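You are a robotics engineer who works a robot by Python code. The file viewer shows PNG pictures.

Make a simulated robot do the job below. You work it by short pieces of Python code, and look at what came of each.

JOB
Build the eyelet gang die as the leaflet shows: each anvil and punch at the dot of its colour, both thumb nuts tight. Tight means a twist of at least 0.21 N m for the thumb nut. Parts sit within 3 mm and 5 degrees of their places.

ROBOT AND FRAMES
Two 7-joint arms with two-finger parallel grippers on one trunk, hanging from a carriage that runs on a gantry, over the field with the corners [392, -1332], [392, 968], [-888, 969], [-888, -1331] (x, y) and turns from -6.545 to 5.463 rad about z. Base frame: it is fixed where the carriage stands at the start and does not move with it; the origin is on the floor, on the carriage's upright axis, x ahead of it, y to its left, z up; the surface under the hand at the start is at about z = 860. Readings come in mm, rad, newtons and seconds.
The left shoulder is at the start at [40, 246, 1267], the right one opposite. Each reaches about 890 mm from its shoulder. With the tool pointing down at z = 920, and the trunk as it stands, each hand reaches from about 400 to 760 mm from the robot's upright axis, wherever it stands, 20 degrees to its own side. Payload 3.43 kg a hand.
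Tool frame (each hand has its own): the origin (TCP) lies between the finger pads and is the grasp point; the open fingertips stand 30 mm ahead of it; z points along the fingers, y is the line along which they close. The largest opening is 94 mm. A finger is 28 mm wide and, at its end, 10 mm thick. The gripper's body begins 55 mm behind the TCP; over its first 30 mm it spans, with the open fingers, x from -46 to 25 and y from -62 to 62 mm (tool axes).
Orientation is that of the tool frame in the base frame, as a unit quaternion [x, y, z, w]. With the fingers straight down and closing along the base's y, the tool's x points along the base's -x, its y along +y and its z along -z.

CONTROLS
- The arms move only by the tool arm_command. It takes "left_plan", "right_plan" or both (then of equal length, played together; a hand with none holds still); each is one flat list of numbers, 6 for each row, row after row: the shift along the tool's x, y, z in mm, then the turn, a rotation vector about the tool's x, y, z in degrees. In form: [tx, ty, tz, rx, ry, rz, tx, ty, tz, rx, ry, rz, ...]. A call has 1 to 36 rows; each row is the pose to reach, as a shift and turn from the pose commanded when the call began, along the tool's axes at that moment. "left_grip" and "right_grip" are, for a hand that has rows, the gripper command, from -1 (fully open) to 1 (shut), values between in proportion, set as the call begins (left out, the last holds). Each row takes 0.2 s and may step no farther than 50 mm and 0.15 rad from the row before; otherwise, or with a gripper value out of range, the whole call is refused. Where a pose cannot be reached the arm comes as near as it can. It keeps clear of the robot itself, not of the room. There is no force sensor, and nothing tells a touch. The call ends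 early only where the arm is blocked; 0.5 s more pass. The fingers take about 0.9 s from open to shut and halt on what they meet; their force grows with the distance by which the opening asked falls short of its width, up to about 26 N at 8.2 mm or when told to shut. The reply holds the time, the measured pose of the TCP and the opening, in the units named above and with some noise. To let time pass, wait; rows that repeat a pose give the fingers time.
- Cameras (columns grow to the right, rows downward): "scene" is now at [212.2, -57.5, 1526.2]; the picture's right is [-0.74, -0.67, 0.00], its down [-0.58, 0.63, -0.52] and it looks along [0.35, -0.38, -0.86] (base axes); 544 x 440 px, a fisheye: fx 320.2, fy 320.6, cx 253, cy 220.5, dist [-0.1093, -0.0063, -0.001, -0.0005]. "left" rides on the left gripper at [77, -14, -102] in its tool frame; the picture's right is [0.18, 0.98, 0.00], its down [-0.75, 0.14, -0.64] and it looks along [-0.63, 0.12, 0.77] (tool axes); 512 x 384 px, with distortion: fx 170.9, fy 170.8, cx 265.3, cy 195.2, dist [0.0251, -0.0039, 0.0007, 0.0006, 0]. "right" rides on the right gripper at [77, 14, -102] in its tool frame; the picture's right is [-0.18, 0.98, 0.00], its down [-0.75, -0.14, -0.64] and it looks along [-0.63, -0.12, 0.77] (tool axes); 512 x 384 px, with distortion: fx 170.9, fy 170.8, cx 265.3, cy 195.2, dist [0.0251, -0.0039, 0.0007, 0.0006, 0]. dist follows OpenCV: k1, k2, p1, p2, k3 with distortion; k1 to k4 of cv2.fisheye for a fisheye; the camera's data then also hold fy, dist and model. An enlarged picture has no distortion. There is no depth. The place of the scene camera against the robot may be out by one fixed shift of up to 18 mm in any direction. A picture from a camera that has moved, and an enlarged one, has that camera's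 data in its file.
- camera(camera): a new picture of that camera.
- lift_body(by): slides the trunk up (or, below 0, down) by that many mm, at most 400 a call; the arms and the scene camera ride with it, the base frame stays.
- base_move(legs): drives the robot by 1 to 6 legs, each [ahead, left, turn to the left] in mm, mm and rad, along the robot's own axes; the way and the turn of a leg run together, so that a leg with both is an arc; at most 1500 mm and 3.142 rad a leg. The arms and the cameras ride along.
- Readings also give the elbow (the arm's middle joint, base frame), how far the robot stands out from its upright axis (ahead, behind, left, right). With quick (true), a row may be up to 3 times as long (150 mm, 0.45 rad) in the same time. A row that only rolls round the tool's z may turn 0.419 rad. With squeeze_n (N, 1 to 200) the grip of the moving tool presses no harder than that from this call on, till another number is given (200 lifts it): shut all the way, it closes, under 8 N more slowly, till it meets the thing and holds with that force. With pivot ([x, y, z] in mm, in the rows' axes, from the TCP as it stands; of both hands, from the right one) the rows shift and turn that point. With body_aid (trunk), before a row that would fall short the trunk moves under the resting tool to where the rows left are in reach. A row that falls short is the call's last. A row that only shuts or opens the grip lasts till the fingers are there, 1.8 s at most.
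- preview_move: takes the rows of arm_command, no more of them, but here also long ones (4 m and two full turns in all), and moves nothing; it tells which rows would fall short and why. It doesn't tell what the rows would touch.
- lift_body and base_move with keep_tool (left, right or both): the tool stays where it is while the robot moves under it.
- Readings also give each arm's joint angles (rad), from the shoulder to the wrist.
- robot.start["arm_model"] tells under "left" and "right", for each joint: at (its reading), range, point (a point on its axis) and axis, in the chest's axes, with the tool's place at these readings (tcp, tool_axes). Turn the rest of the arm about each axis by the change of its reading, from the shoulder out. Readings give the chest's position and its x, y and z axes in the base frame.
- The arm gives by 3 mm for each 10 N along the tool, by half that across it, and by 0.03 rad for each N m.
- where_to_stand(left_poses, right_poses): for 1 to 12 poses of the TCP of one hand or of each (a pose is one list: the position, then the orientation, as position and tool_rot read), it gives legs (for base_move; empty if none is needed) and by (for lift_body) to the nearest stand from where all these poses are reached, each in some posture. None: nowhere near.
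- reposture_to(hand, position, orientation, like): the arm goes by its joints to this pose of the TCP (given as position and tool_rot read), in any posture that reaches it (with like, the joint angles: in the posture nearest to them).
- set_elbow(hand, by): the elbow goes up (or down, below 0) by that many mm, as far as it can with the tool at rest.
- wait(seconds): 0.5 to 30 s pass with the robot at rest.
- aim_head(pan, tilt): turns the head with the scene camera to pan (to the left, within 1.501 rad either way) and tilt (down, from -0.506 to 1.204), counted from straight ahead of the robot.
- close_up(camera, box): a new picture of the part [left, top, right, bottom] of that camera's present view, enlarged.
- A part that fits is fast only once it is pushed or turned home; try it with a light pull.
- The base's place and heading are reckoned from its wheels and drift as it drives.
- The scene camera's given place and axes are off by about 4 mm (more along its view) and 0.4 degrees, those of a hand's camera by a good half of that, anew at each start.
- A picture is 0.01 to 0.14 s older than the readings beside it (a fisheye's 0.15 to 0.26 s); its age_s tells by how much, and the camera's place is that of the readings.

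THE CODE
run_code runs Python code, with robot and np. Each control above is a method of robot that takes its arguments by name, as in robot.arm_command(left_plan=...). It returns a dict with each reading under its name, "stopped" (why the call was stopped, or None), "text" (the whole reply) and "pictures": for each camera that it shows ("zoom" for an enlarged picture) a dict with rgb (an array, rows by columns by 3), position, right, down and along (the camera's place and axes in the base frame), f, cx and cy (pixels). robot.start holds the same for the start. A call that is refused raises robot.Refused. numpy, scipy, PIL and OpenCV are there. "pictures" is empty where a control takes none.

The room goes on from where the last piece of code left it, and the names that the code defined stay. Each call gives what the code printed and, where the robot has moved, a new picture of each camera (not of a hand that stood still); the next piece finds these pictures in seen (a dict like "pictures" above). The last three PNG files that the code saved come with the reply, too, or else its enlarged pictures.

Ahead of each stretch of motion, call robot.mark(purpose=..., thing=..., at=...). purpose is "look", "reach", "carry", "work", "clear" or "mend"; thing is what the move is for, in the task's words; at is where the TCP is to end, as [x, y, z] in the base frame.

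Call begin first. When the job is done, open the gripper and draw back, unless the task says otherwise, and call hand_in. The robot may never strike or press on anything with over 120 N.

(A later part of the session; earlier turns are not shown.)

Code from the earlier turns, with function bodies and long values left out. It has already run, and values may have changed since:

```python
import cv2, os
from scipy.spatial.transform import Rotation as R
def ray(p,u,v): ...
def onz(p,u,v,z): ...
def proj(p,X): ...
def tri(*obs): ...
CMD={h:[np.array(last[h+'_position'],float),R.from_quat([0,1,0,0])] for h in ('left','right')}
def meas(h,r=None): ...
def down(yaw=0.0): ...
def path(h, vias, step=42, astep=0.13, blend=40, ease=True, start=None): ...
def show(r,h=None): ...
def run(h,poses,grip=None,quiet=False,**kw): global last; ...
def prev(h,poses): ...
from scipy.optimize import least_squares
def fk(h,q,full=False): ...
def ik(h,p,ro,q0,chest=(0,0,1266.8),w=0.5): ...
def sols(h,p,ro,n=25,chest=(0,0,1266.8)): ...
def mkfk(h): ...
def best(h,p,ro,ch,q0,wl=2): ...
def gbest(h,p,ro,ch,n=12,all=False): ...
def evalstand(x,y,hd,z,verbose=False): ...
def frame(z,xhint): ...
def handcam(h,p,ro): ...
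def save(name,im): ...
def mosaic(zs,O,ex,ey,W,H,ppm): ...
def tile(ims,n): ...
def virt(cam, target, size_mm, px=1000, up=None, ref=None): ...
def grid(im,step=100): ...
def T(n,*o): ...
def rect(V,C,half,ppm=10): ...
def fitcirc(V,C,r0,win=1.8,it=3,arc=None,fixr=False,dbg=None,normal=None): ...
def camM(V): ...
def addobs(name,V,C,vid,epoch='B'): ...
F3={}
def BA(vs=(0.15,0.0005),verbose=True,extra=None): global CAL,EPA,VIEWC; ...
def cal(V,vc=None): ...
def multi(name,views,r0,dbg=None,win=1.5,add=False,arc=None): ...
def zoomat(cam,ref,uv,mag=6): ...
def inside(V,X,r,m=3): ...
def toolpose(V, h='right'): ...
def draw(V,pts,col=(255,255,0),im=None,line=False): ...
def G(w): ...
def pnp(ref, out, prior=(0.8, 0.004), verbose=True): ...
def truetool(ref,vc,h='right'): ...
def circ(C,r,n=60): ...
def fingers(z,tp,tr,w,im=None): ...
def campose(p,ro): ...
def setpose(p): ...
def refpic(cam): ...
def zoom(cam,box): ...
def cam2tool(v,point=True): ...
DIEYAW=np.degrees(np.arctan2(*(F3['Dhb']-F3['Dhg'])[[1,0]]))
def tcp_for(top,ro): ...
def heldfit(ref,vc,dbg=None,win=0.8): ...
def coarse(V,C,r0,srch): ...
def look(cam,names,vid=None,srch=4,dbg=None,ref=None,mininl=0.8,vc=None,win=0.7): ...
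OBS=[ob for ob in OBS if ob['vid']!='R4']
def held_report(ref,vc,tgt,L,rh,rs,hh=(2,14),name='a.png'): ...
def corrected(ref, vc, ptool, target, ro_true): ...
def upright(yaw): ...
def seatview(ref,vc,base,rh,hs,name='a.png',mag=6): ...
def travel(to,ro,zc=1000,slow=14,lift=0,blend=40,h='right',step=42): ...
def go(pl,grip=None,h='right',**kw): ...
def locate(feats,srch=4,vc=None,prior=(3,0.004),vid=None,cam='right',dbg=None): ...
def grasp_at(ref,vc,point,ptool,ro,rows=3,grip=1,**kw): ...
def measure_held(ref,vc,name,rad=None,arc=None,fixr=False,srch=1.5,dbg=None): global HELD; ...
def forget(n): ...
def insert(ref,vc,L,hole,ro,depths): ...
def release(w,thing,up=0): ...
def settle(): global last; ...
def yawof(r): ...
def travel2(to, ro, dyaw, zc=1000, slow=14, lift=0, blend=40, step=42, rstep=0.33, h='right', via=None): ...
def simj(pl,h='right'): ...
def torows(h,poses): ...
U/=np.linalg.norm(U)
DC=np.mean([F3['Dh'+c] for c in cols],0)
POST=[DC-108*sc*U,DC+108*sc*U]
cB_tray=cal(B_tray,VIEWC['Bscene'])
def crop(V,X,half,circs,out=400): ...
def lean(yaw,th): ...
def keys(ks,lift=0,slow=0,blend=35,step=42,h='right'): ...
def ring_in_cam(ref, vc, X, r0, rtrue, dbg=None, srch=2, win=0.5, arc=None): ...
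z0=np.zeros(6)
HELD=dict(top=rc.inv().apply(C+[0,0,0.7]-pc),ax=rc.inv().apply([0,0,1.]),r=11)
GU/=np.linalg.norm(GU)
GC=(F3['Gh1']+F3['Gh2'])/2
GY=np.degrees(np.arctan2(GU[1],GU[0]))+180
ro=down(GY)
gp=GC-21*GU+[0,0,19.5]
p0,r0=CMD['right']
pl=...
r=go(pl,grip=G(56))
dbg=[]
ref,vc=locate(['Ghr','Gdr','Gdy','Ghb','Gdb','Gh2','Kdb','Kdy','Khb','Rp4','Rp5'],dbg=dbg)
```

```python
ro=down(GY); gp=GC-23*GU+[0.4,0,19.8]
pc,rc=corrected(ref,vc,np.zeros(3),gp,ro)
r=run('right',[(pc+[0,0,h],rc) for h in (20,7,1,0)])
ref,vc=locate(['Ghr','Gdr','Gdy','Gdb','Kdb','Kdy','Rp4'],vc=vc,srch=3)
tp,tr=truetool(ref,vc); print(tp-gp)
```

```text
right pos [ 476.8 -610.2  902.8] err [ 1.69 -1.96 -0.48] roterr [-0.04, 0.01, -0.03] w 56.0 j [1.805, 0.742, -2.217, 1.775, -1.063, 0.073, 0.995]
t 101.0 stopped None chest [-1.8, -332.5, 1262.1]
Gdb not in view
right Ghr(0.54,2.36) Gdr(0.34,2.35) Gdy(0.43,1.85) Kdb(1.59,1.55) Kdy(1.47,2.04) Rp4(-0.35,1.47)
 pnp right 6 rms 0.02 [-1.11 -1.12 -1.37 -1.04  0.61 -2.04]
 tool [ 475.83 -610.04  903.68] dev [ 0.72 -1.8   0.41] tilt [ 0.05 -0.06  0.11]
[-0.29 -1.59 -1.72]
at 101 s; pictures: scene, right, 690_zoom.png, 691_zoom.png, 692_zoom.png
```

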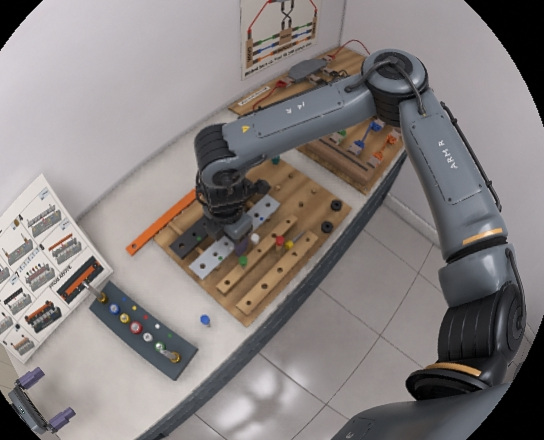

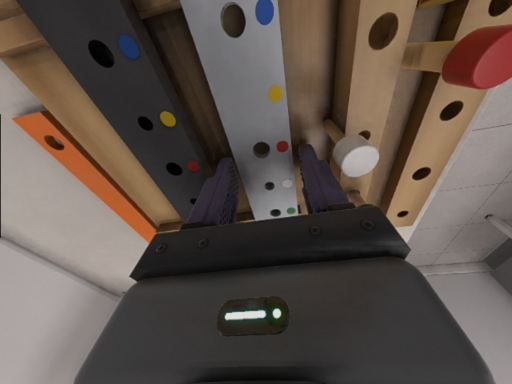

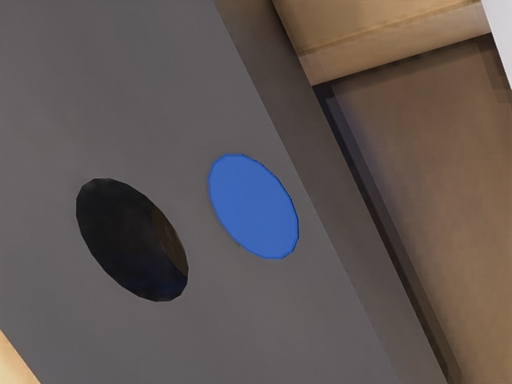

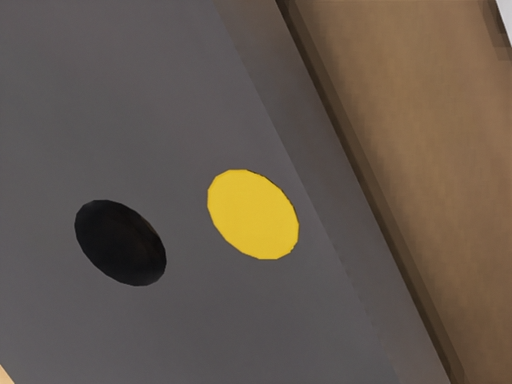

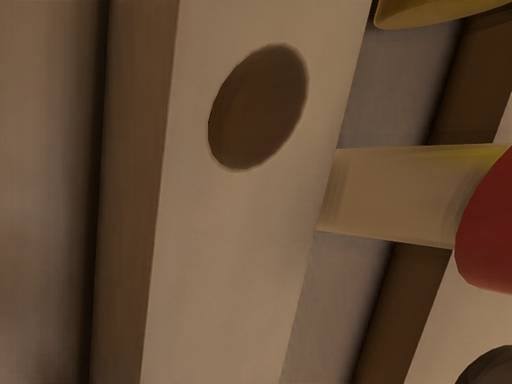

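```python
pc,rc=CMD['right']
r=run('right',[(pc,rc)]*4,grip=1)
ref,vc=locate(['Kdb','Kdy','Khy','Khb','Rp4','Ra4'],vc=vc,srch=2)
tp,tr=truetool(ref,vc)
PLATE={n:tr.inv().apply(F3[n]-tp) for n in F3 if n[0]=='G'}
def platefit(ref,vc,names,srch=2.5,dbg=None,prior=(1.5,0.02)):
    tp,tr=truetool(ref,vc)
    for n in PLATE: F3[n]=tp+tr.apply(PLATE[n])
    o=look('right',names,ref=ref,vc=vc,srch=srch,dbg=dbg); X=[];D=[]; cam=cal(ref,vc)['position']
    for n,(C,r_,inl,z,ok) in o.items():
        if ok: X.append(PLATE[n]); d=tr.inv().apply(C-cam); D.append(d/np.linalg.norm(d))
    X=np.array(X); D=np.array(D); c0=tr.inv().apply(cam-tp); pv=np.array([0,0,21.])
    mv=lambda v,X:R.from_rotvec(v[3:]/1000).apply(X-pv)+pv+v[:3]
    def geo(v):
        L=mv(v,X)-c0; return L-D*np.linalg.norm(L,axis=1)[:,None]
    so=least_squares(lambda v:np.r_[geo(v).ravel()/0.05,v[:3]/[prior[0],prior[0],0.3],v[3:]/np.array([5,prior[1]*1000,5])],np.zeros(6),loss='soft_l1',f_scale=2)
    print(' plate in hand: shift',so.x[:3],'turn deg',np.degrees(so.x[3:]/1000),'rms %.2f'%np.sqrt((geo(so.x)**2).sum(1).mean()),len(X))
    for n in PLATE: PLATE[n]=mv(so.x,PLATE[n]); F3[n]=tp+tr.apply(PLATE[n])
platefit(ref,vc,['Ghr','Gdr','Gdy','Ghb','Gdw','Ghw','Gdg','Ghg'])
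def platepose(g,z):
    # true tool pose that puts the held plate's end holes on the posts' axes, level, top at z
    ns=[g+'h1',g+'h2']; a,b=PLATE[ns[0]],PLATE[ns[1]]; u=(b-a)/np.linalg.norm(b-a)
    if g+'dr' in PLATE:
        v=(PLATE[g+'dr']-0.2*np.array([0,0,-1]))-PLATE[g+'hr']
    else: v=PLATE[g+'side']-(a+b)/2
    v-=u*(v@u); v/=np.linalg.norm(v)
    Vw=np.cross(U,[0,0,1.]); ro=R.align_vectors([U,Vw],[u,v],weights=[100,1])[0]
    return np.r_[DC[:2],z]-ro.apply((a+b)/2),ro
hov,ro=platepose('G',F3['P1'][2]+6+4); print(hov,(ro*down(180+DIEYAW).inv()).as_rotvec(degrees=True))
```

```text
right pos [ 476.6 -610.   902.6] err [ 1.49 -1.76 -0.68] roterr [-0.04, 0.01, -0.03] w 43.7 j [1.805, 0.742, -2.217, 1.775, -1.063, 0.073, 0.997]
t 102.6 stopped None chest [-1.8, -332.5, 1262.1]
Ra4 not in view
right Kdb(0.36,-0.07) Kdy(0.33,-0.05) Khy(0.33,0.03) Khb(0.36,-0.00) Rp4(0.09,-0.03)
 pnp right 5 rms 0.03 [-0.78 -1.26 -1.18 -0.94 -0.2  -2.34]
 tool [ 475.61 -610.    903.45] dev [ 0.5  -1.76  0.17] tilt [ 0.04 -0.1   0.1 ]
Ghb not in view
right Ghr(-0.28,-0.05) Gdr(-0.24,-0.03) Gdy(-0.24,-0.04) Gdw(-0.28,0.00) Ghw(-0.28,-0.06) Gdg(-0.27,-0.17) Ghg(-0.32,-0.15)
 plate in hand: shift [ 0.07  0.27 -0.02] turn deg [-0.07  0.13 -0.03] rms 0.03 7
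[ 455.28 -323.5  1019.67] [-0.26  0.08 -0.2 ]
at 103 s; pictures: scene, right, 701_zoom.png, 702_zoom.png, 703_zoom.png
```

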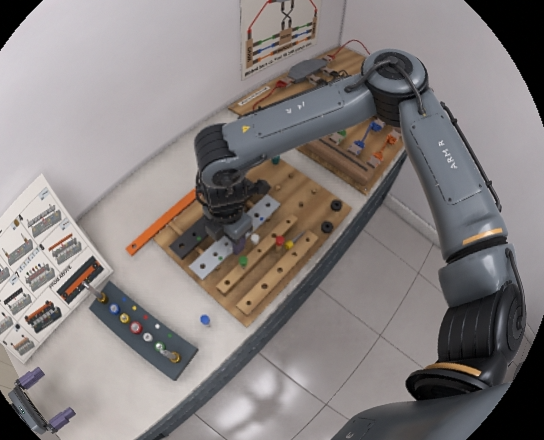

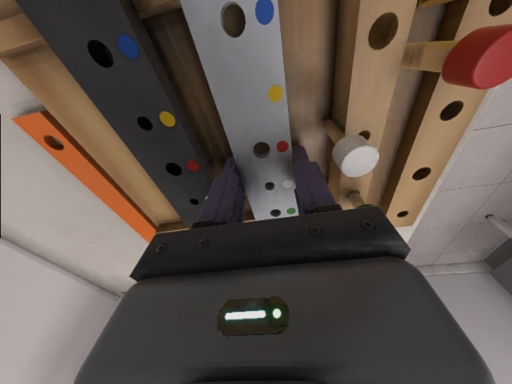

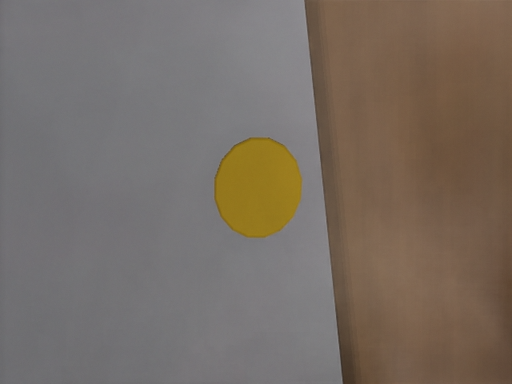

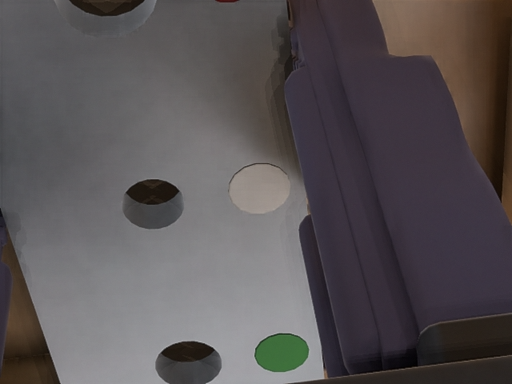

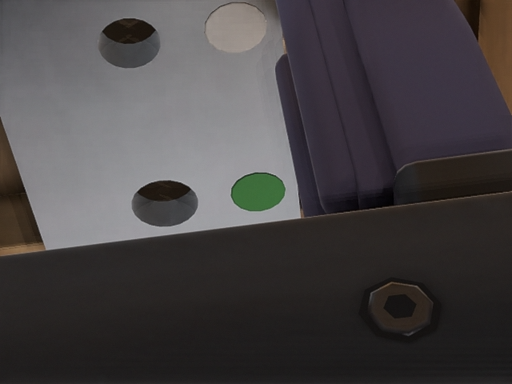

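```python
robot.mark(purpose='carry',thing='grey plate',at=(hov-[0,0,92]).tolist())
p0,r0=CMD['right']
r=run('right',[(p0+[0,0,h],r0) for h in (6,20,45,68,78)])
ref,vc=locate(['Kdb','Kdy','Khy','Kh2','Rp4','Rp5','Ra4','Oh2'],vc=vc,srch=3)
platefit(ref,vc,['Ghr','Gdr','Gdy','Gdw','Ghw','Gdg','Ghg'])
print(F3['Gh1'],F3['Gh2'])
```

```text
right pos [ 476.2 -608.5  981.7] err [ 1.09 -0.26  0.42] roterr [0.12, 0.01, -0.03] w 43.7 j [1.953, 0.782, -2.159, 1.847, -1.199, 0.175, 1.018]
t 104.1 stopped None chest [0.3, -332.3, 1263.9]
Kh2 not in view
Rp5 not in view
right Kdb(-0.52,-0.36) Kdy(-0.54,-0.55) Khy(-0.67,-0.46) Rp4(0.13,-0.45) Ra4(0.48,-0.49) Oh2(-1.11,-0.50)
 pnp right 6 rms 0.04 [-0.9  -0.18 -1.74 -0.85 -0.27 -1.99]
 tool [ 475.82 -609.57  982.56] dev [ 0.71 -1.33  1.28] tilt [ 0.03 -0.09  0.08]
right Ghr(-0.02,-0.03) Gdr(0.02,-0.00) Gdy(0.02,0.01) Gdw(-0.02,0.10) Ghw(-0.02,0.01) Gdg(0.02,-0.03) Ghg(-0.02,-0.06)
 plate in hand: shift [ 0.01  0.01 -0.01] turn deg [-0.14  0.05 -0.01] rms 0.04 7
[ 475.66 -523.28  964.47] [ 475.65 -738.9   965.16]
at 104 s; pictures: scene, right, 713_zoom.png, 714_zoom.png, 715_zoom.png
```

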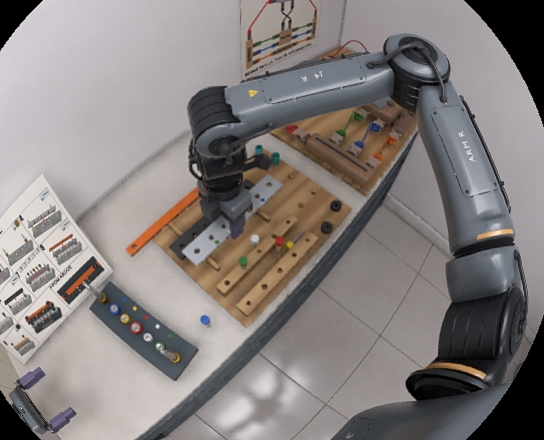

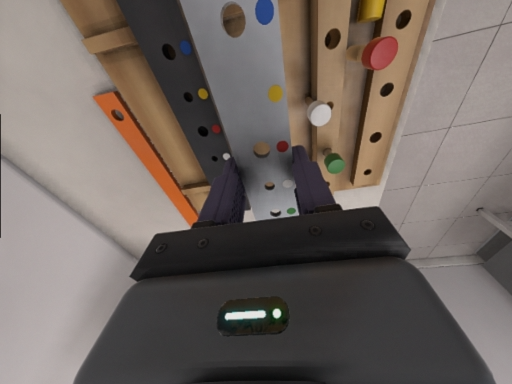

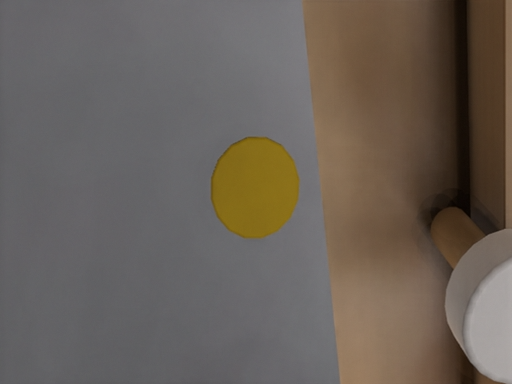

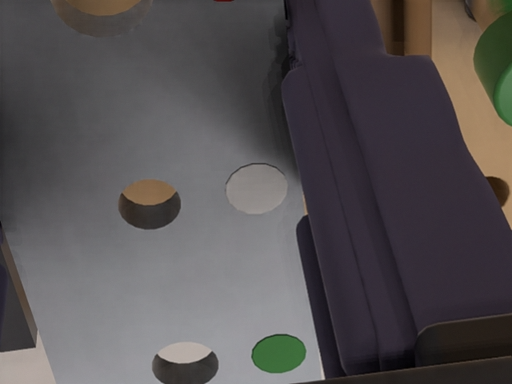

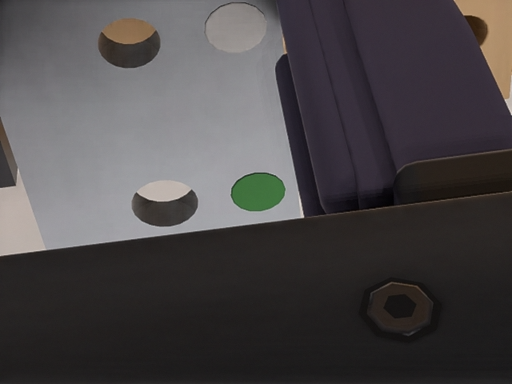

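```python
hov,ro=platepose('G',F3['P1'][2]+6+4); p0,r0=CMD['right']
pl=keys([([470,-530,1035],down(118)),(hov+[0,-25,16],down(184)),(hov+[0,0,10],ro),(hov,ro)],slow=0,blend=20)
r=go(pl)
dbg=[]
ref,vc=locate(['Ddg','Ddw','Ddr','Ddy','Ddb','Kh1','Kdg','Rp1','Ra1'],srch=3.5,dbg=dbg); 
platefit(ref,vc,['Ghr','Gdr','Gdy','Gdw','Ghw','Gdg','Ghg'])
print(F3['Gh1']-F3['P1'],F3['Gh2']-F3['P2']); save('b.png',tile(dbg,9))
V2=virt('left',[476,-320,975],[300,130],1300); save('c.png',V2['rgb'])
```

```text
right pos [ 455.2 -324.1 1020. ] err [-0.09 -0.56  0.33] roterr [0.01, -0.05, -0.07] w 43.7 j [2.012, 0.063, -2.063, 1.676, -1.068, 0.396, -0.141]
t 107.5 stopped None chest [0.3, -332.4, 1263.7]
Kdg not in view
right Ddg(-0.20,-2.03)! Ddw(0.86,0.60)! Ddr(0.76,0.48)! Ddy(0.60,0.52)! Ddb(0.52,0.54)! Kh1(0.71,0.77) Rp1(1.21,0.99) Ra1(1.60,1.10)
 pnp right 3 rms 0.03 [ 0.07  0.68 -0.28 -1.74  0.32  0.24]
 tool [ 454.78 -323.65 1020.46] dev [-0.52 -0.1   0.79] tilt [-0.02  0.1   0.  ]
right Ghr(0.04,0.00) Gdr(0.02,0.02) Gdy(0.00,0.00) Gdw(-0.14,0.08) Ghw(-0.02,-0.00) Gdg(-0.06,0.02) Ghg(-0.02,0.03)
 plate in hand: shift [ 0.   -0.01  0.  ] turn deg [-0.13 -0.05  0.02] rms 0.04 7
[-0.47 -0.04 11.02] [-0.62 -0.15 10.45]
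at 108 s; pictures: scene, right, b.png, c.png
```

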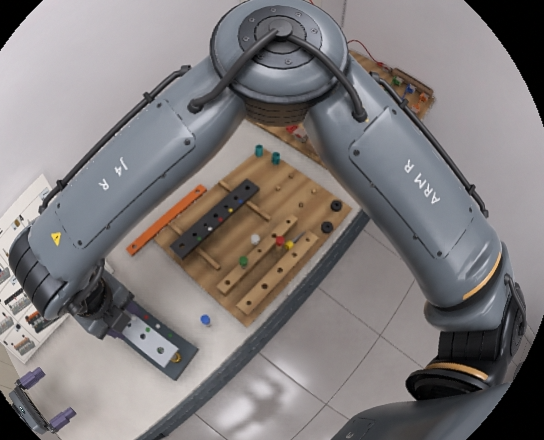

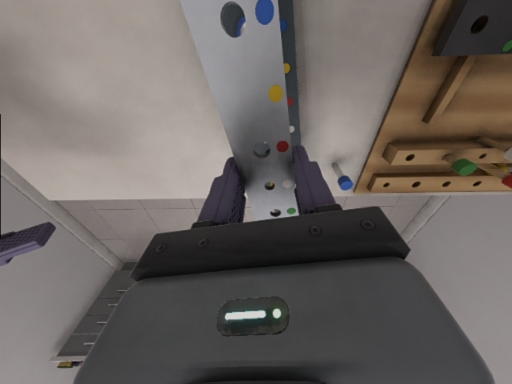

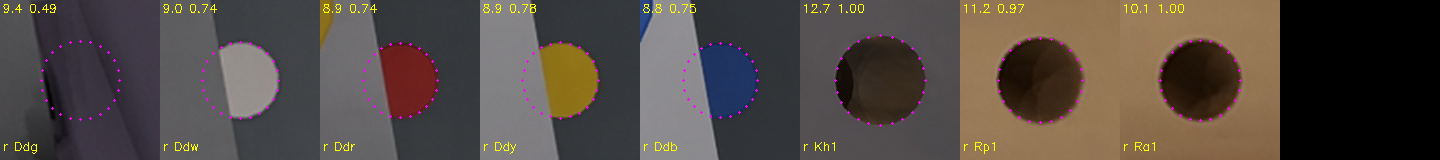

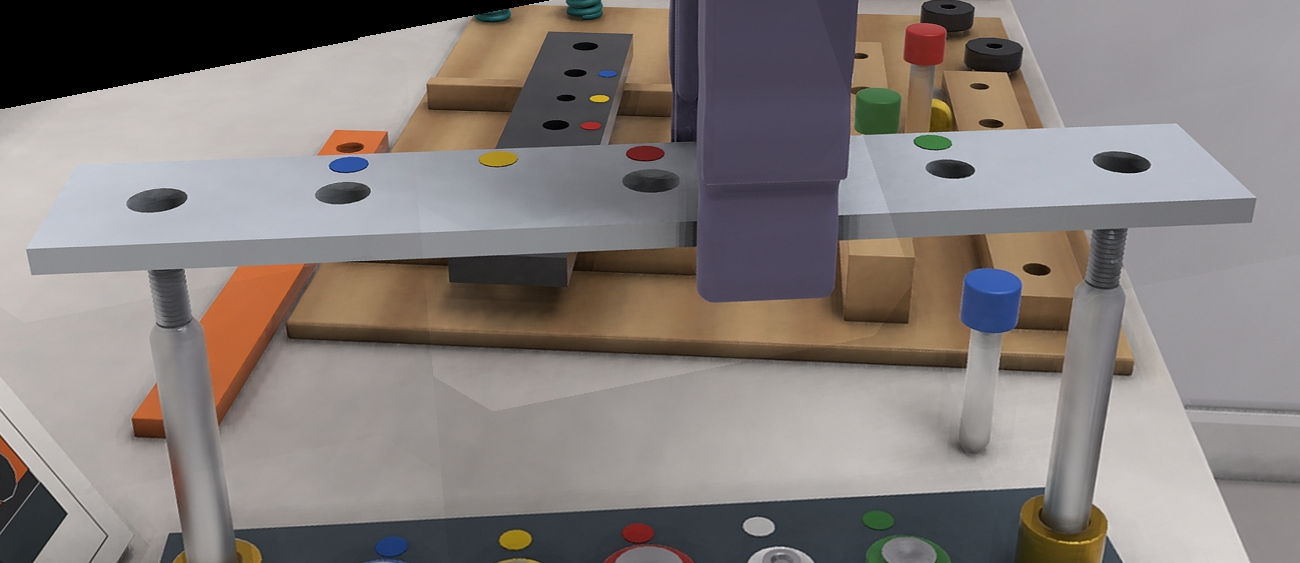

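```python
def sidecheck(names,feats=['Ddg','Ddw','Ddr','Ddy','Ddb','Ra1','Ra2','Oh2']):
    lref,lvc=locate(feats,cam='left',srch=3); o=look('left',names,ref=lref,vc=lvc,srch=2.5,mininl=0.6); return lref,lvc,o
lref,lvc,o=sidecheck(['Gh1','Gh2','Ghb','Ghg'])
def plate_down(ref,vc,g,zs,bias=(0,0)):
    tp_,ro=platepose(g,zs[0]); ro=R.from_rotvec(U*(-(ro*down(180+DIEYAW).inv()).as_rotvec()@U))*ro   # keep the roll level
    c=(PLATE[g+'h1']+PLATE[g+'h2'])/2
    pc,rc=corrected(ref,vc,c,np.r_[DC[:2]+bias,zs[0]],ro)
    return go([(pc+[0,0,z_-zs[0]],rc) for z_ in zs])
r=plate_down(ref,vc,'G',[999,993,985,979,975,970,963])
ref,vc=locate(['Ddw','Ddr','Ddy','Ddb','Kh1','Rp1','Ra1'],srch=3.5,vc=vc); 
platefit(ref,vc,['Ghr','Gdr','Gdy','Gdw','Ghw','Gdg','Ghg'])
print(F3['Gh1']-F3['P1'],F3['Gh2']-F3['P2'])
V2=virt('left',[476,-320,955],[300,130],1300); save('c.png',V2['rgb'])
```

```text
left Ddg(-0.50,1.71) Ddw(-0.54,1.75) Ddr(-0.65,1.85) Ddy(-0.68,1.77) Ddb(-0.73,1.60) Ra1(-0.06,2.51) Ra2(1.05,3.25)! Oh2(-0.41,1.94)!
 pnp left 6 rms 0.05 [-0.8  -0.96  0.06  0.73  1.08  0.62]
left Gh1(0.08,-0.28) Gh2(-0.11,0.48) Ghb(0.03,0.33) Ghg(0.12,-0.13)
right pos [ 455.6 -323.1  979.9] err [-0.2   0.4  -0.13] roterr [-0.13, 0.19, -0.09] w 43.7 j [1.936, 0.045, -2.1, 1.653, -1.035, 0.328, -0.147]
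t 109.4 stopped None chest [0.3, -332.3, 1263.7]
Kh1 not in view
right Ddw(-0.29,0.05) Ddr(-0.26,0.15) Ddy(-0.27,0.25) Ddb(-0.18,0.37) Rp1(0.15,-0.27) Ra1(0.45,-0.08)
 pnp right 6 rms 0.05 [ 0.41 -0.24 -0.43 -4.36 -1.51  2.53]
 tool [ 455.82 -323.72  980.54] dev [ 0.02 -0.23  0.51] tilt [-0.02  0.25 -0.17]
right Ghr(0.05,0.00)! Gdr(0.04,0.01) Gdy(0.00,0.00) Gdw(-0.09,0.06) Ghw(-0.02,-0.03) Gdg(0.08,-0.01) Ghg(0.02,-0.03)
 plate in hand: shift [ 0.02 -0.   -0.05] turn deg [ 0.04  0.06 -0.02] rms 0.05 6
[  0.54   0.11 -28.95] [  0.48  -0.47 -29.27]
at 109 s; pictures: scene, right, c.png
```

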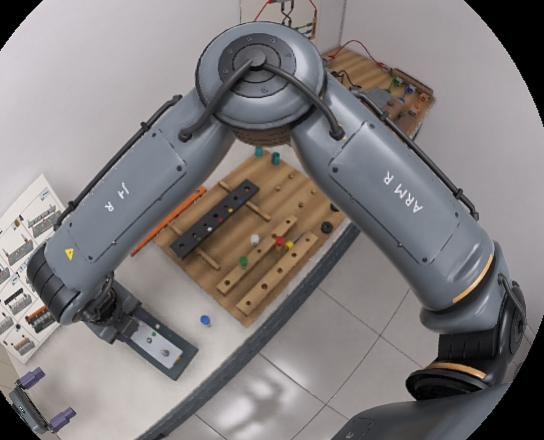

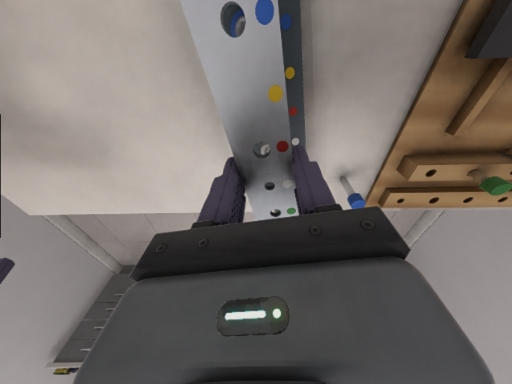

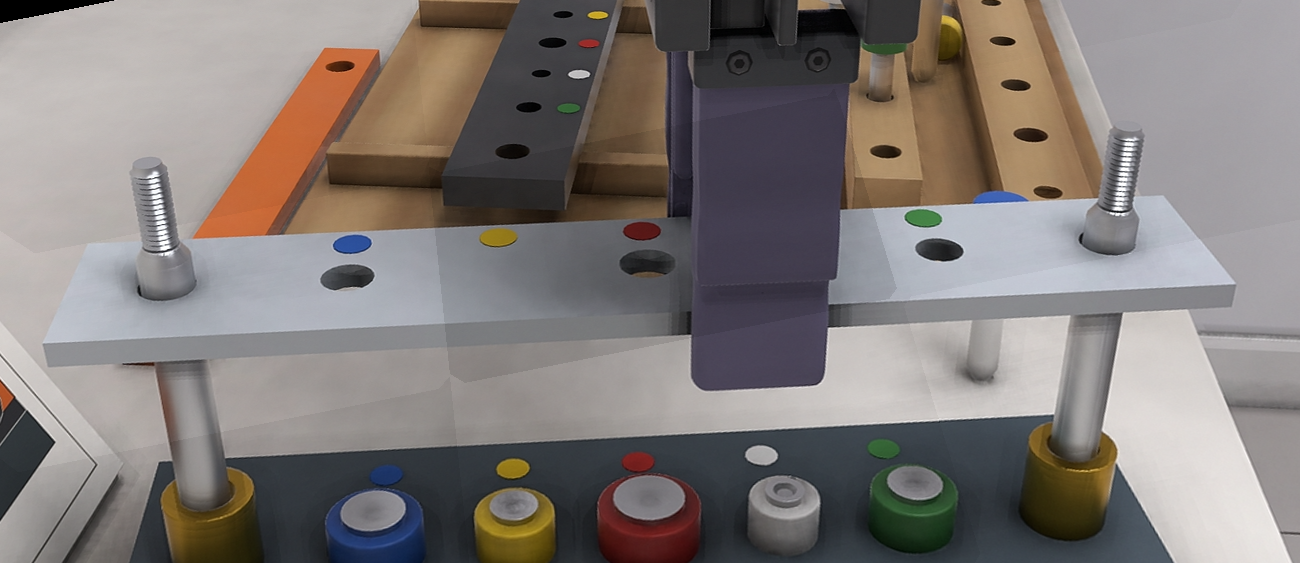

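```python
cV=cal(V2,lvc)
lref,lvc=locate(['Ddg','Ddw','Ddr','Ddy','Ddb','Ra1','Kh1'],cam='left',srch=2,vc=lvc)
z=cal(zoomat('left',lref,proj(cal(lref,lvc),POST[0]+[0,0,12]),6),lvc)
hs={}
for h in (19,20,21,22,23):
    C,r_,inl=fitcirc(z,POST[0]+[0,0,h-0.7],11,win=1.0,arc=(200,340),fixr=True); print(h,C-POST[0],inl)
im=draw(z,circ(POST[0]+[0,0,21.3],11),line=True); im=draw(z,circ(POST[0]+[0,0,0.5],11),im=im,line=True); save('a.png',cv2.resize(im,None,fx=2,fy=2,interpolation=cv2.INTER_CUBIC))
r=plate_down(ref,vc,'G',[954,938,922,913,909.6],bias=(0.2,0))
ref,vc=locate(['Ddw','Ddr','Ddy','Ddb','Rp1','Ra1'],srch=3.5,vc=vc); 
platefit(ref,vc,['Ghr','Gdr','Gdy','Gdw','Ghw','Gdg','Ghg'])
print(F3['Gh1']-POST[0],F3['Gh2']-POST[1])
V2=virt('left',[476,-320,925],[300,130],1300); save('c.png',V2['rgb'])
```

```text
left Ddg(-0.07,0.04) Ddw(-0.01,0.10) Ddr(-0.05,0.24)! Ddy(0.01,0.26) Ddb(0.00,0.11) Ra1(-0.00,0.22) Kh1(-0.05,-0.25)
 pnp left 6 rms 0.07 [-0.71 -1.25  0.06  0.32  1.06  0.26]
19 [ 0.21 -0.25 18.3 ] 0.4666666666666667
20 [ 1.99 -0.42 19.3 ] 0.48333333333333334
21 [ 0.42 -1.4  20.3 ] 0.43333333333333335
22 [ 0.11 -1.25 21.3 ] 0.45
23 [ 0.45  0.24 22.3 ] 0.4666666666666667
right pos [ 455.3 -322.7  927.4] err [-0.17  0.67  0.55] roterr [0.03, -0.17, -0.24] w 43.7 j [1.843, 0.009, -2.168, 1.611, -0.969, 0.248, -0.15]
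t 110.7 stopped None chest [-0.5, -333.3, 1266.3]
Ddb not in view
right Ddw(3.05,-1.41)! Ddr(0.70,0.17) Ddy(0.51,0.24) Rp1(0.89,0.22) Ra1(0.41,-0.29)
 pnp right 4 rms 0.03 [ 0.63  1.31 -0.43  0.96 -2.86  2.8 ]
 tool [ 454.83 -323.65  927.95] dev [-0.64 -0.28  1.1 ] tilt [ 0.02 -0.06 -0.23]
right Ghr(0.05,-0.05) Gdr(0.06,0.00) Gdy(0.01,-0.02) Gdw(-0.09,0.06) Ghw(-0.03,-0.03) Gdg(0.01,0.01) Ghg(-0.08,-0.02)
 plate in hand: shift [-0.03  0.    0.05] turn deg [ 0.07 -0.11  0.01] rms 0.05 7
[-0.32  0.07 28.3 ] [-0.43 -0.23 29.03]
at 111 s; pictures: scene, right, a.png, c.png
```

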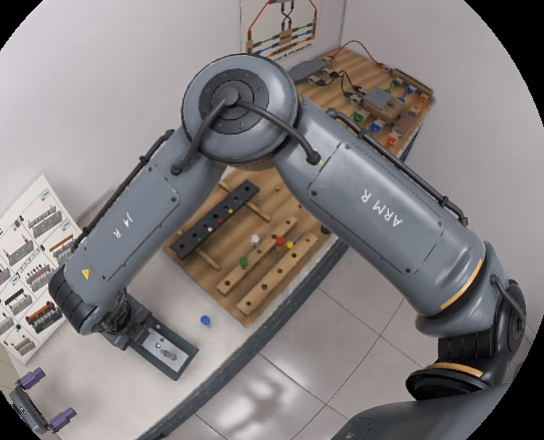

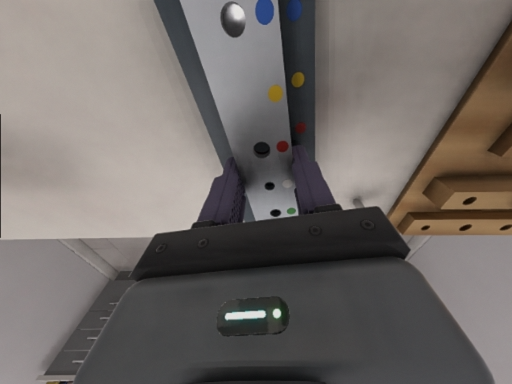

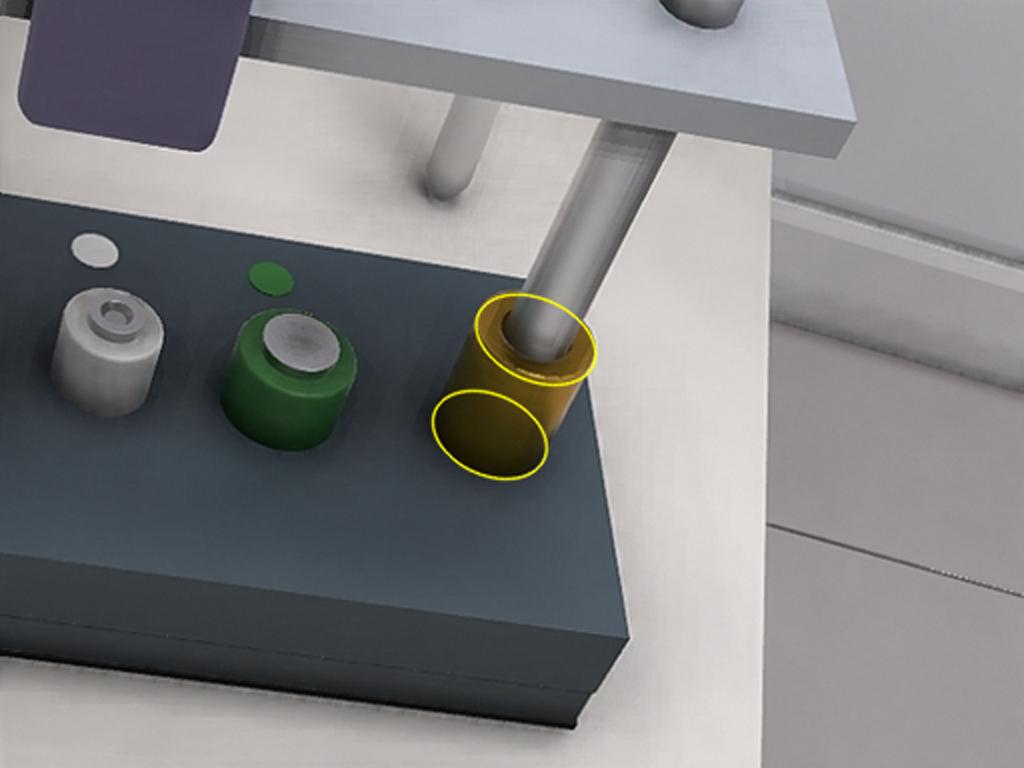

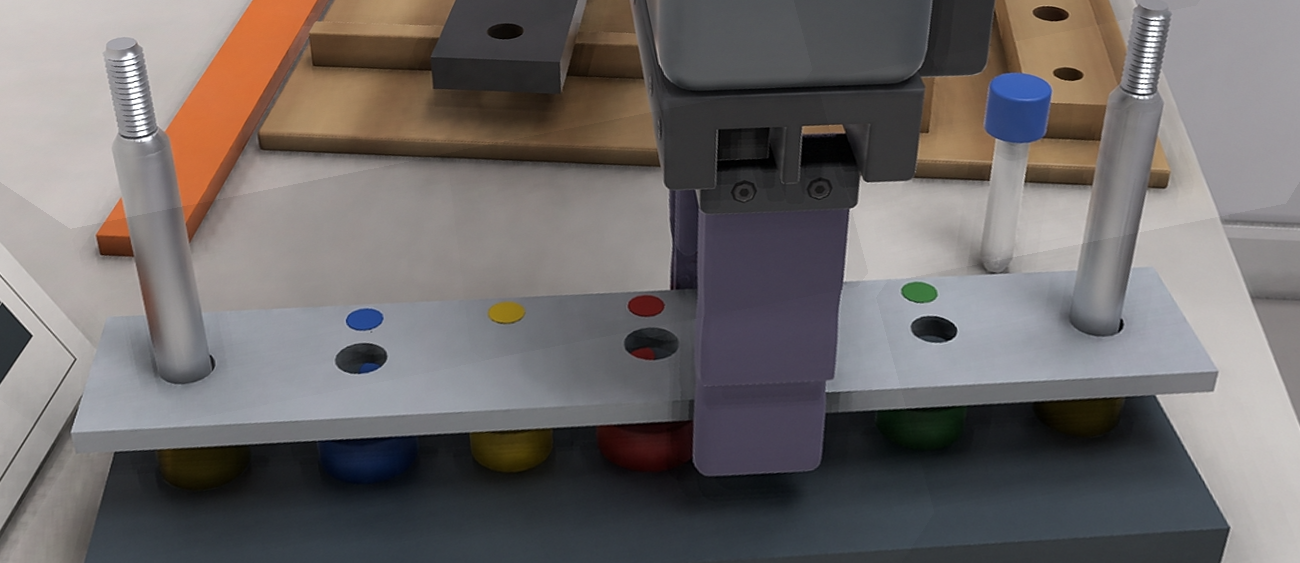

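```python
r=release(58,'grey plate'); print(r['right_width'])
OBS[:]=[o for o in OBS if o['f'][0]!='G']
SPT2=np.array([5.5,0,14.5])
ro=lean(180,30); gp=F3['spr2']-ro.apply(SPT2); print(gp)
p0,r0=CMD['right']
pl=keys([(np.r_[p0[:2],985],r0),([500,-560,985],lean(186,12)),(np.r_[gp[:2],960],ro),(gp,ro)],slow=12,blend=30)
robot.mark(purpose='reach',thing='spring',at=gp.tolist())
# narrow the fingers only once they are above the plate
r=go(pl[:3],quiet=True) if False else None
r=go(pl)
ref=refpic('right'); dbg=[]
z=cal(zoomat('right',ref,proj(cal(ref),F3['spr2']),4.5)); tp,tr=truetool(ref,z0); im=fingers(z,tp,tr,r['right_width'])
im=draw(z,circ(F3['spr2'],11),im=im,line=True,col=(255,0,255)); im=draw(z,circ(F3['spr2']-[0,0,28],6.5),im=im,line=True,col=(255,0,255))
save('a.png',cv2.resize(im,None,fx=1.8,fy=1.8,interpolation=cv2.INTER_CUBIC))
```

```text
57.6
[ 549.44 -871.46  905.2 ]
right pos [ 550.2 -872.8  905.5] err [ 0.76 -1.34  0.3 ] roterr [-0.19, -0.02, -0.17] w 57.7 j [1.7, 1.274, -2.162, 1.506, -0.595, -0.059, -1.337]
t 115.7 stopped None chest [-0.3, -332.4, 1263.9]
at 116 s; pictures: scene, right, a.png
```

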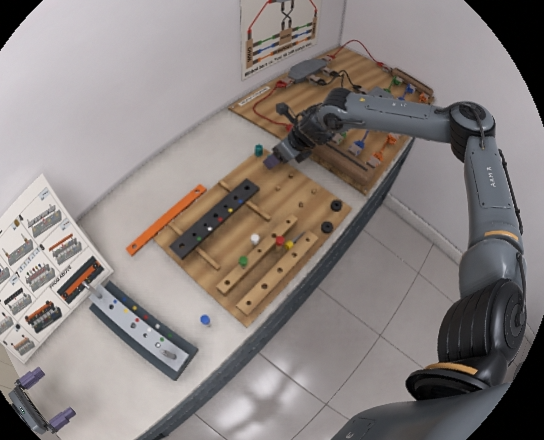

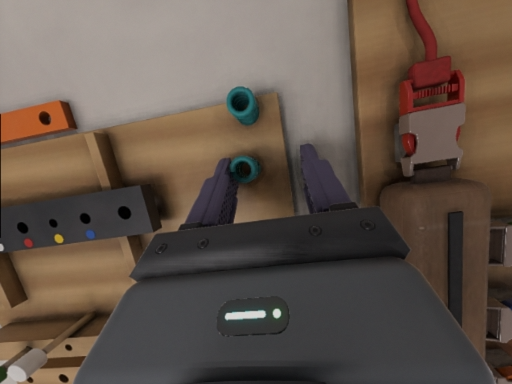

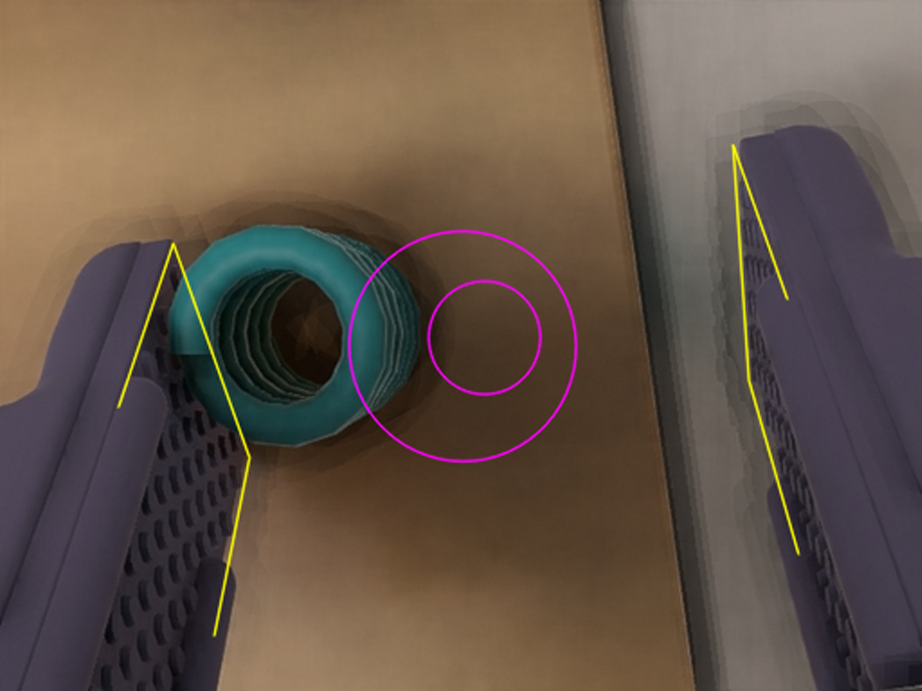

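```python
dbg=[]
ref,vc=locate(['Kh2','Khb','Kdb','Kdy','Kdr','Oh2'],srch=4,dbg=dbg)
Vh=cal(virt('right',[585,-850,885],[150,130],1000,up=[1,0,0],ref=ref),vc); im=Vh['rgb'].copy()
for n in ('spr1','spr2'):
    im=draw(Vh,circ(F3[n],11),im=im,line=True,col=(255,0,255)); im=draw(Vh,circ(F3[n]-[0,0,28],11),im=im,line=True,col=(255,255,0))
save('a.png',grid(im)); save('b.png',tile(dbg,6))
```

```text
right Kh2(0.67,1.24) Khb(0.67,1.52) Kdb(0.67,1.40) Kdy(0.64,1.59) Kdr(0.60,1.90) Oh2(0.99,1.81)
 pnp right 6 rms 0.03 [ 0.79  0.45 -0.11 -0.73  2.46  0.43]
 tool [ 548.75 -872.48  905.3 ] dev [-0.69 -1.02  0.1 ] tilt [-0.13  0.06  0.01]
at 116 s; pictures: a.png, b.png
```

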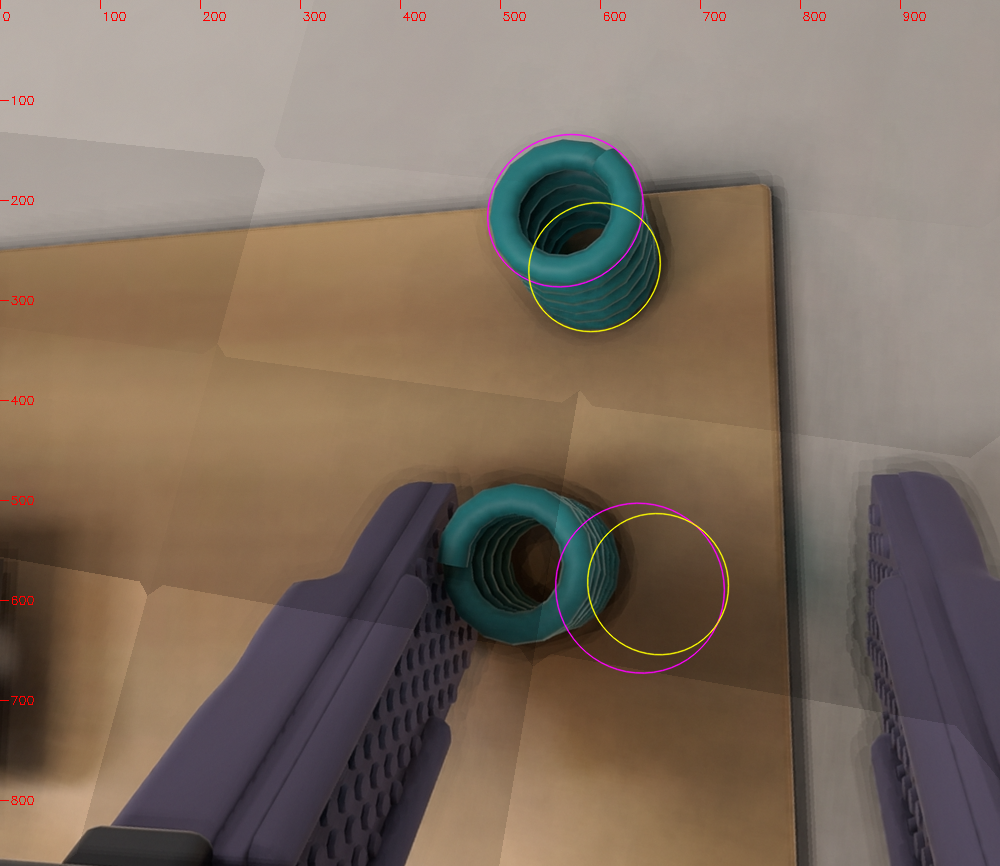

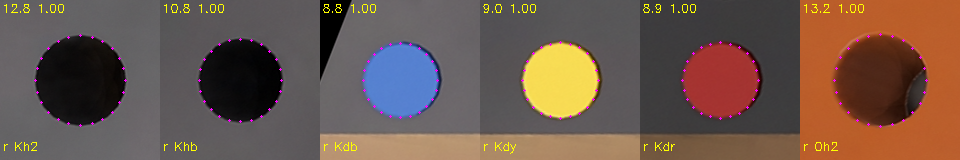

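```python
X=onz(Vh,518,565,894); print(X, onz(Vh,564,212,894)-F3['spr1'])
F3['spr2']=np.r_[X[:2],895.5]
robot.mark(purpose='reach',thing='spring',at=(F3['spr2']-ro.apply(SPT2)).tolist())
pc,rc=corrected(ref,vc,SPT2,F3['spr2'],ro); p0=CMD['right'][0]
r=run('right',[((p0+pc)/2+(pc-p0)*0.15,rc),(pc,rc)])
ref,vc=locate(['Kh2','Khb','Kdb','Kdy','Oh2'],srch=3,vc=vc)
def springfit(ref,vc,X,dbg=None):
    z=cal(zoomat('right',ref,proj(cal(ref,vc),X),5),vc)
    C,r_,inl=fitcirc(z,coarse(z,X-[0,0,2],10.7,3),10.7,win=0.6,dbg=dbg); print(' spring outline',C,round(r_,2),inl)
    return z,C+[0,0,2]
dbg=[]; z,C=springfit(ref,vc,F3['spr2'],dbg); tp,tr=truetool(ref,vc); print(tr.inv().apply(C-tp))
im=fingers(z,tp,tr,r['right_width']); im=draw(z,circ(C-[0,0,2],11),im=im,line=True,col=(255,0,255)); im=draw(z,circ(C-[0,0,27],6.5),im=im,line=True,col=(255,0,255))
save('a.png',cv2.resize(im,None,fx=1.8,fy=1.8,interpolation=cv2.INTER_CUBIC))
```

```text
[ 564.31 -855.07  894.  ] [ 0.16  0.19 -1.45]
right pos [ 553.2 -855.7  904.7] err [ 0.22 -1.65 -0.5 ] roterr [-0.33, 0.05, -0.17] w 57.6 j [1.695, 1.26, -2.15, 1.541, -0.606, -0.096, -1.304]
t 116.7 stopped None chest [-0.4, -332.4, 1263.9]
right Kh2(1.06,0.01) Khb(1.03,0.27) Kdb(0.98,0.17) Kdy(0.92,0.42) Oh2(1.38,0.88)
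 pnp right 5 rms 0.03 [ 0.46  1.51  0.14 -2.12  4.78  2.3 ]
 tool [ 551.05 -854.85  905.28] dev [-1.93 -0.8   0.08] tilt [-0.27  0.17 -0.07]
 spring outline [ 565.69 -854.29  893.5 ] 10.46 0.4583333333333333
[ 7.82 -0.6  15.78]
at 117 s; pictures: scene, right, a.png
```

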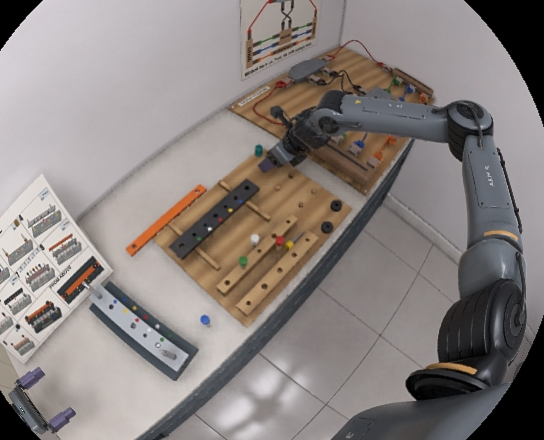

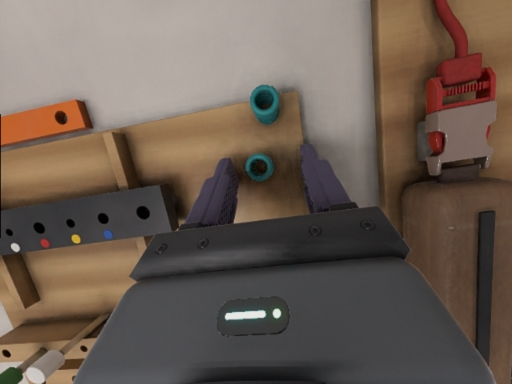

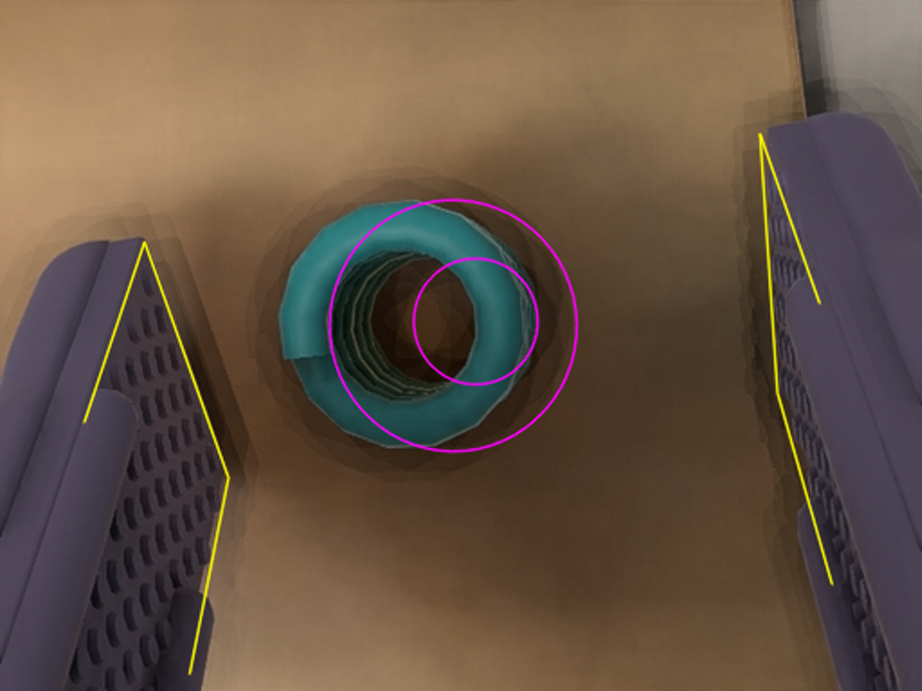

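```python
X1=onz(z,403/1.8,325/1.8,893.5); print('was',X1)
r=settle()
ref,vc=locate(['Kh2','Khb','Kdb','Kdy','Oh2'],srch=2,vc=vc)
def tealfit(z,X,zt):
    # centre of the teal outline, seen from nearly above
    ppm=8; half=24; t=rect(z,np.r_[X[:2],zt],half,ppm).astype(int)
    m=((t[...,1]-t[...,0]>12)&(t[...,2]-t[...,0]>12)).astype(np.uint8); m=cv2.morphologyEx(m,cv2.MORPH_OPEN,np.ones((5,5),np.uint8)); m=cv2.morphologyEx(m,cv2.MORPH_CLOSE,np.ones((9,9),np.uint8))
    cs=cv2.findContours(m,cv2.RETR_EXTERNAL,cv2.CHAIN_APPROX_NONE)[0]; c=cv2.convexHull(max(cs,key=len))[:,0].astype(float)
    (cx,cy),rad=cv2.minEnclosingCircle(c.astype(np.float32)); n=t.shape[0]
    return np.array([X[0]-(cy-n/2)/ppm,X[1]-(cx-n/2)/ppm,zt]),rad/ppm
z=cal(zoomat('right',ref,proj(cal(ref,vc),X1),4.5),vc)
C,rad=tealfit(z,X1,893.5); print(C,rad); tp,tr=truetool(ref,vc); print(tr.inv().apply(C+[0,0,2]-tp))
im=fingers(z,tp,tr,r['right_width']); im=draw(z,circ(C,11),im=im,line=True,col=(255,0,255)); im=draw(z,circ(C-[0,0,25],6.5),im=im,line=True,col=(255,0,255))
save('a.png',cv2.resize(im,None,fx=1.8,fy=1.8,interpolation=cv2.INTER_CUBIC))
```

```text
was [ 566.53 -850.04  893.5 ]
right Kh2(-0.13,-0.63) Khb(-0.08,-0.60) Kdb(-0.08,-0.63) Kdy(-0.05,-0.66) Oh2(-0.20,-0.67)
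 pnp right 5 rms 0.03 [-0.01  1.44  0.06 -2.01  4.61  1.87]
 tool [ 551.22 -854.38  905.39] dev [-1.76 -0.33  0.18] tilt [-0.26  0.16 -0.05]
[ 566.85 -850.26  893.5 ] 11.406716346740723
[ 8.62 -4.16 16.35]
at 117 s; pictures: scene, a.png
```

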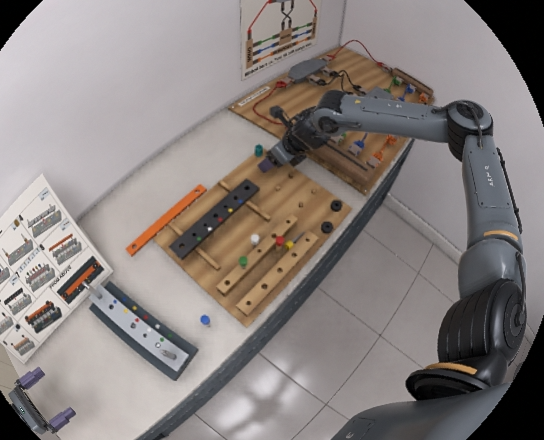

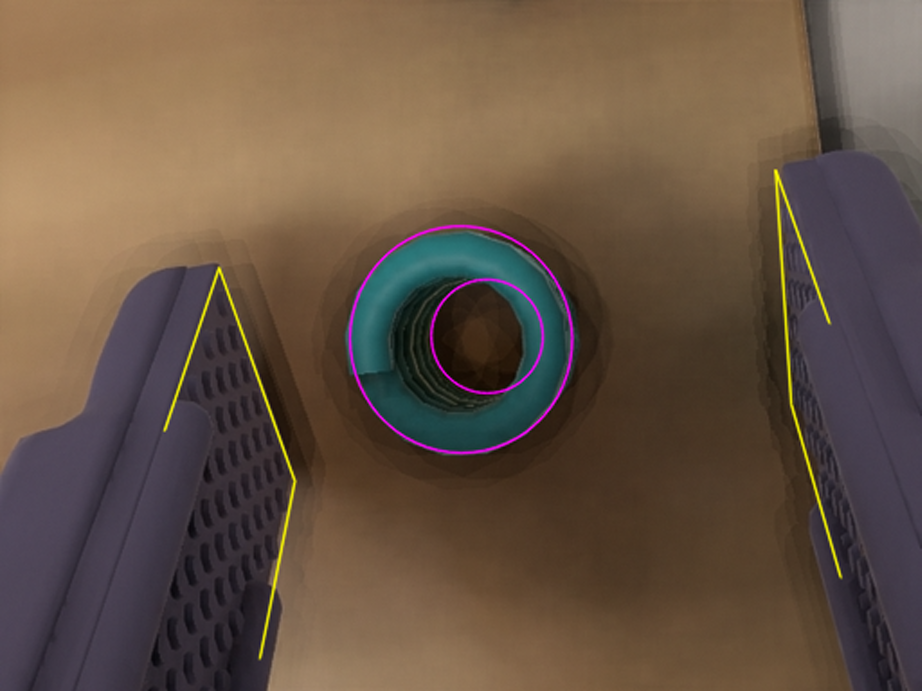

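```python
r=grasp_at(ref,vc,C+[0,0.2,2],SPT2,ro,rows=5)
ref,vc=locate(['Kh2','Khb','Kdb','Kdy','Oh2'],srch=3,vc=vc); tp,tr=truetool(ref,vc)
z=cal(zoomat('right',ref,proj(cal(ref,vc),C),5),vc)
def spring_held(z,tp,tr,X):
    global HELD
    # bottom of the bore is seen through the spring
    C,rad=tealfit(z,X,X[2]); print(C,rad)
    t=tr.inv().apply(C+[0,0,2]-tp); print('in tool',t); t[1]=0.1
    HELD=dict(top=t,ax=tr.inv().apply([0,0,1.]),r=11); top=tp+tr.apply(t)
    im=draw(z,circ(top-[0,0,2],11),line=True,col=(255,0,255)); im=draw(z,circ(top-[0,0,27],6.5),im=im,line=True,col=(255,0,255))
    save('a.png',cv2.resize(im,None,fx=1.8,fy=1.8,interpolation=cv2.INTER_CUBIC))
spring_held(z,tp,tr,C)
```

```text
right pos [ 557.2 -850.3  905. ] err [ 0.61 -0.57 -0.13] roterr [-0.28, -0.11, -0.41] w 20.8 j [1.689, 1.251, -2.147, 1.541, -0.602, -0.099, -1.293]
t 118.3 stopped None chest [-0.3, -332.5, 1263.9]
right Kh2(0.20,-0.82) Khb(0.15,-0.85) Kdb(0.15,-0.88) Kdy(0.13,-0.94) Oh2(-0.21,-1.07)
 pnp right 5 rms 0.02 [-0.35  2.09  0.2  -0.15  2.78  2.74]
 tool [ 554.5  -849.43  905.31] dev [-2.1   0.3   0.18] tilt [-0.18  0.05 -0.12]
[ 566.62 -849.35  893.5 ] 10.937196731567383
in tool [ 5.57 -0.08 14.56]
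at 118 s; pictures: scene, right, a.png
```

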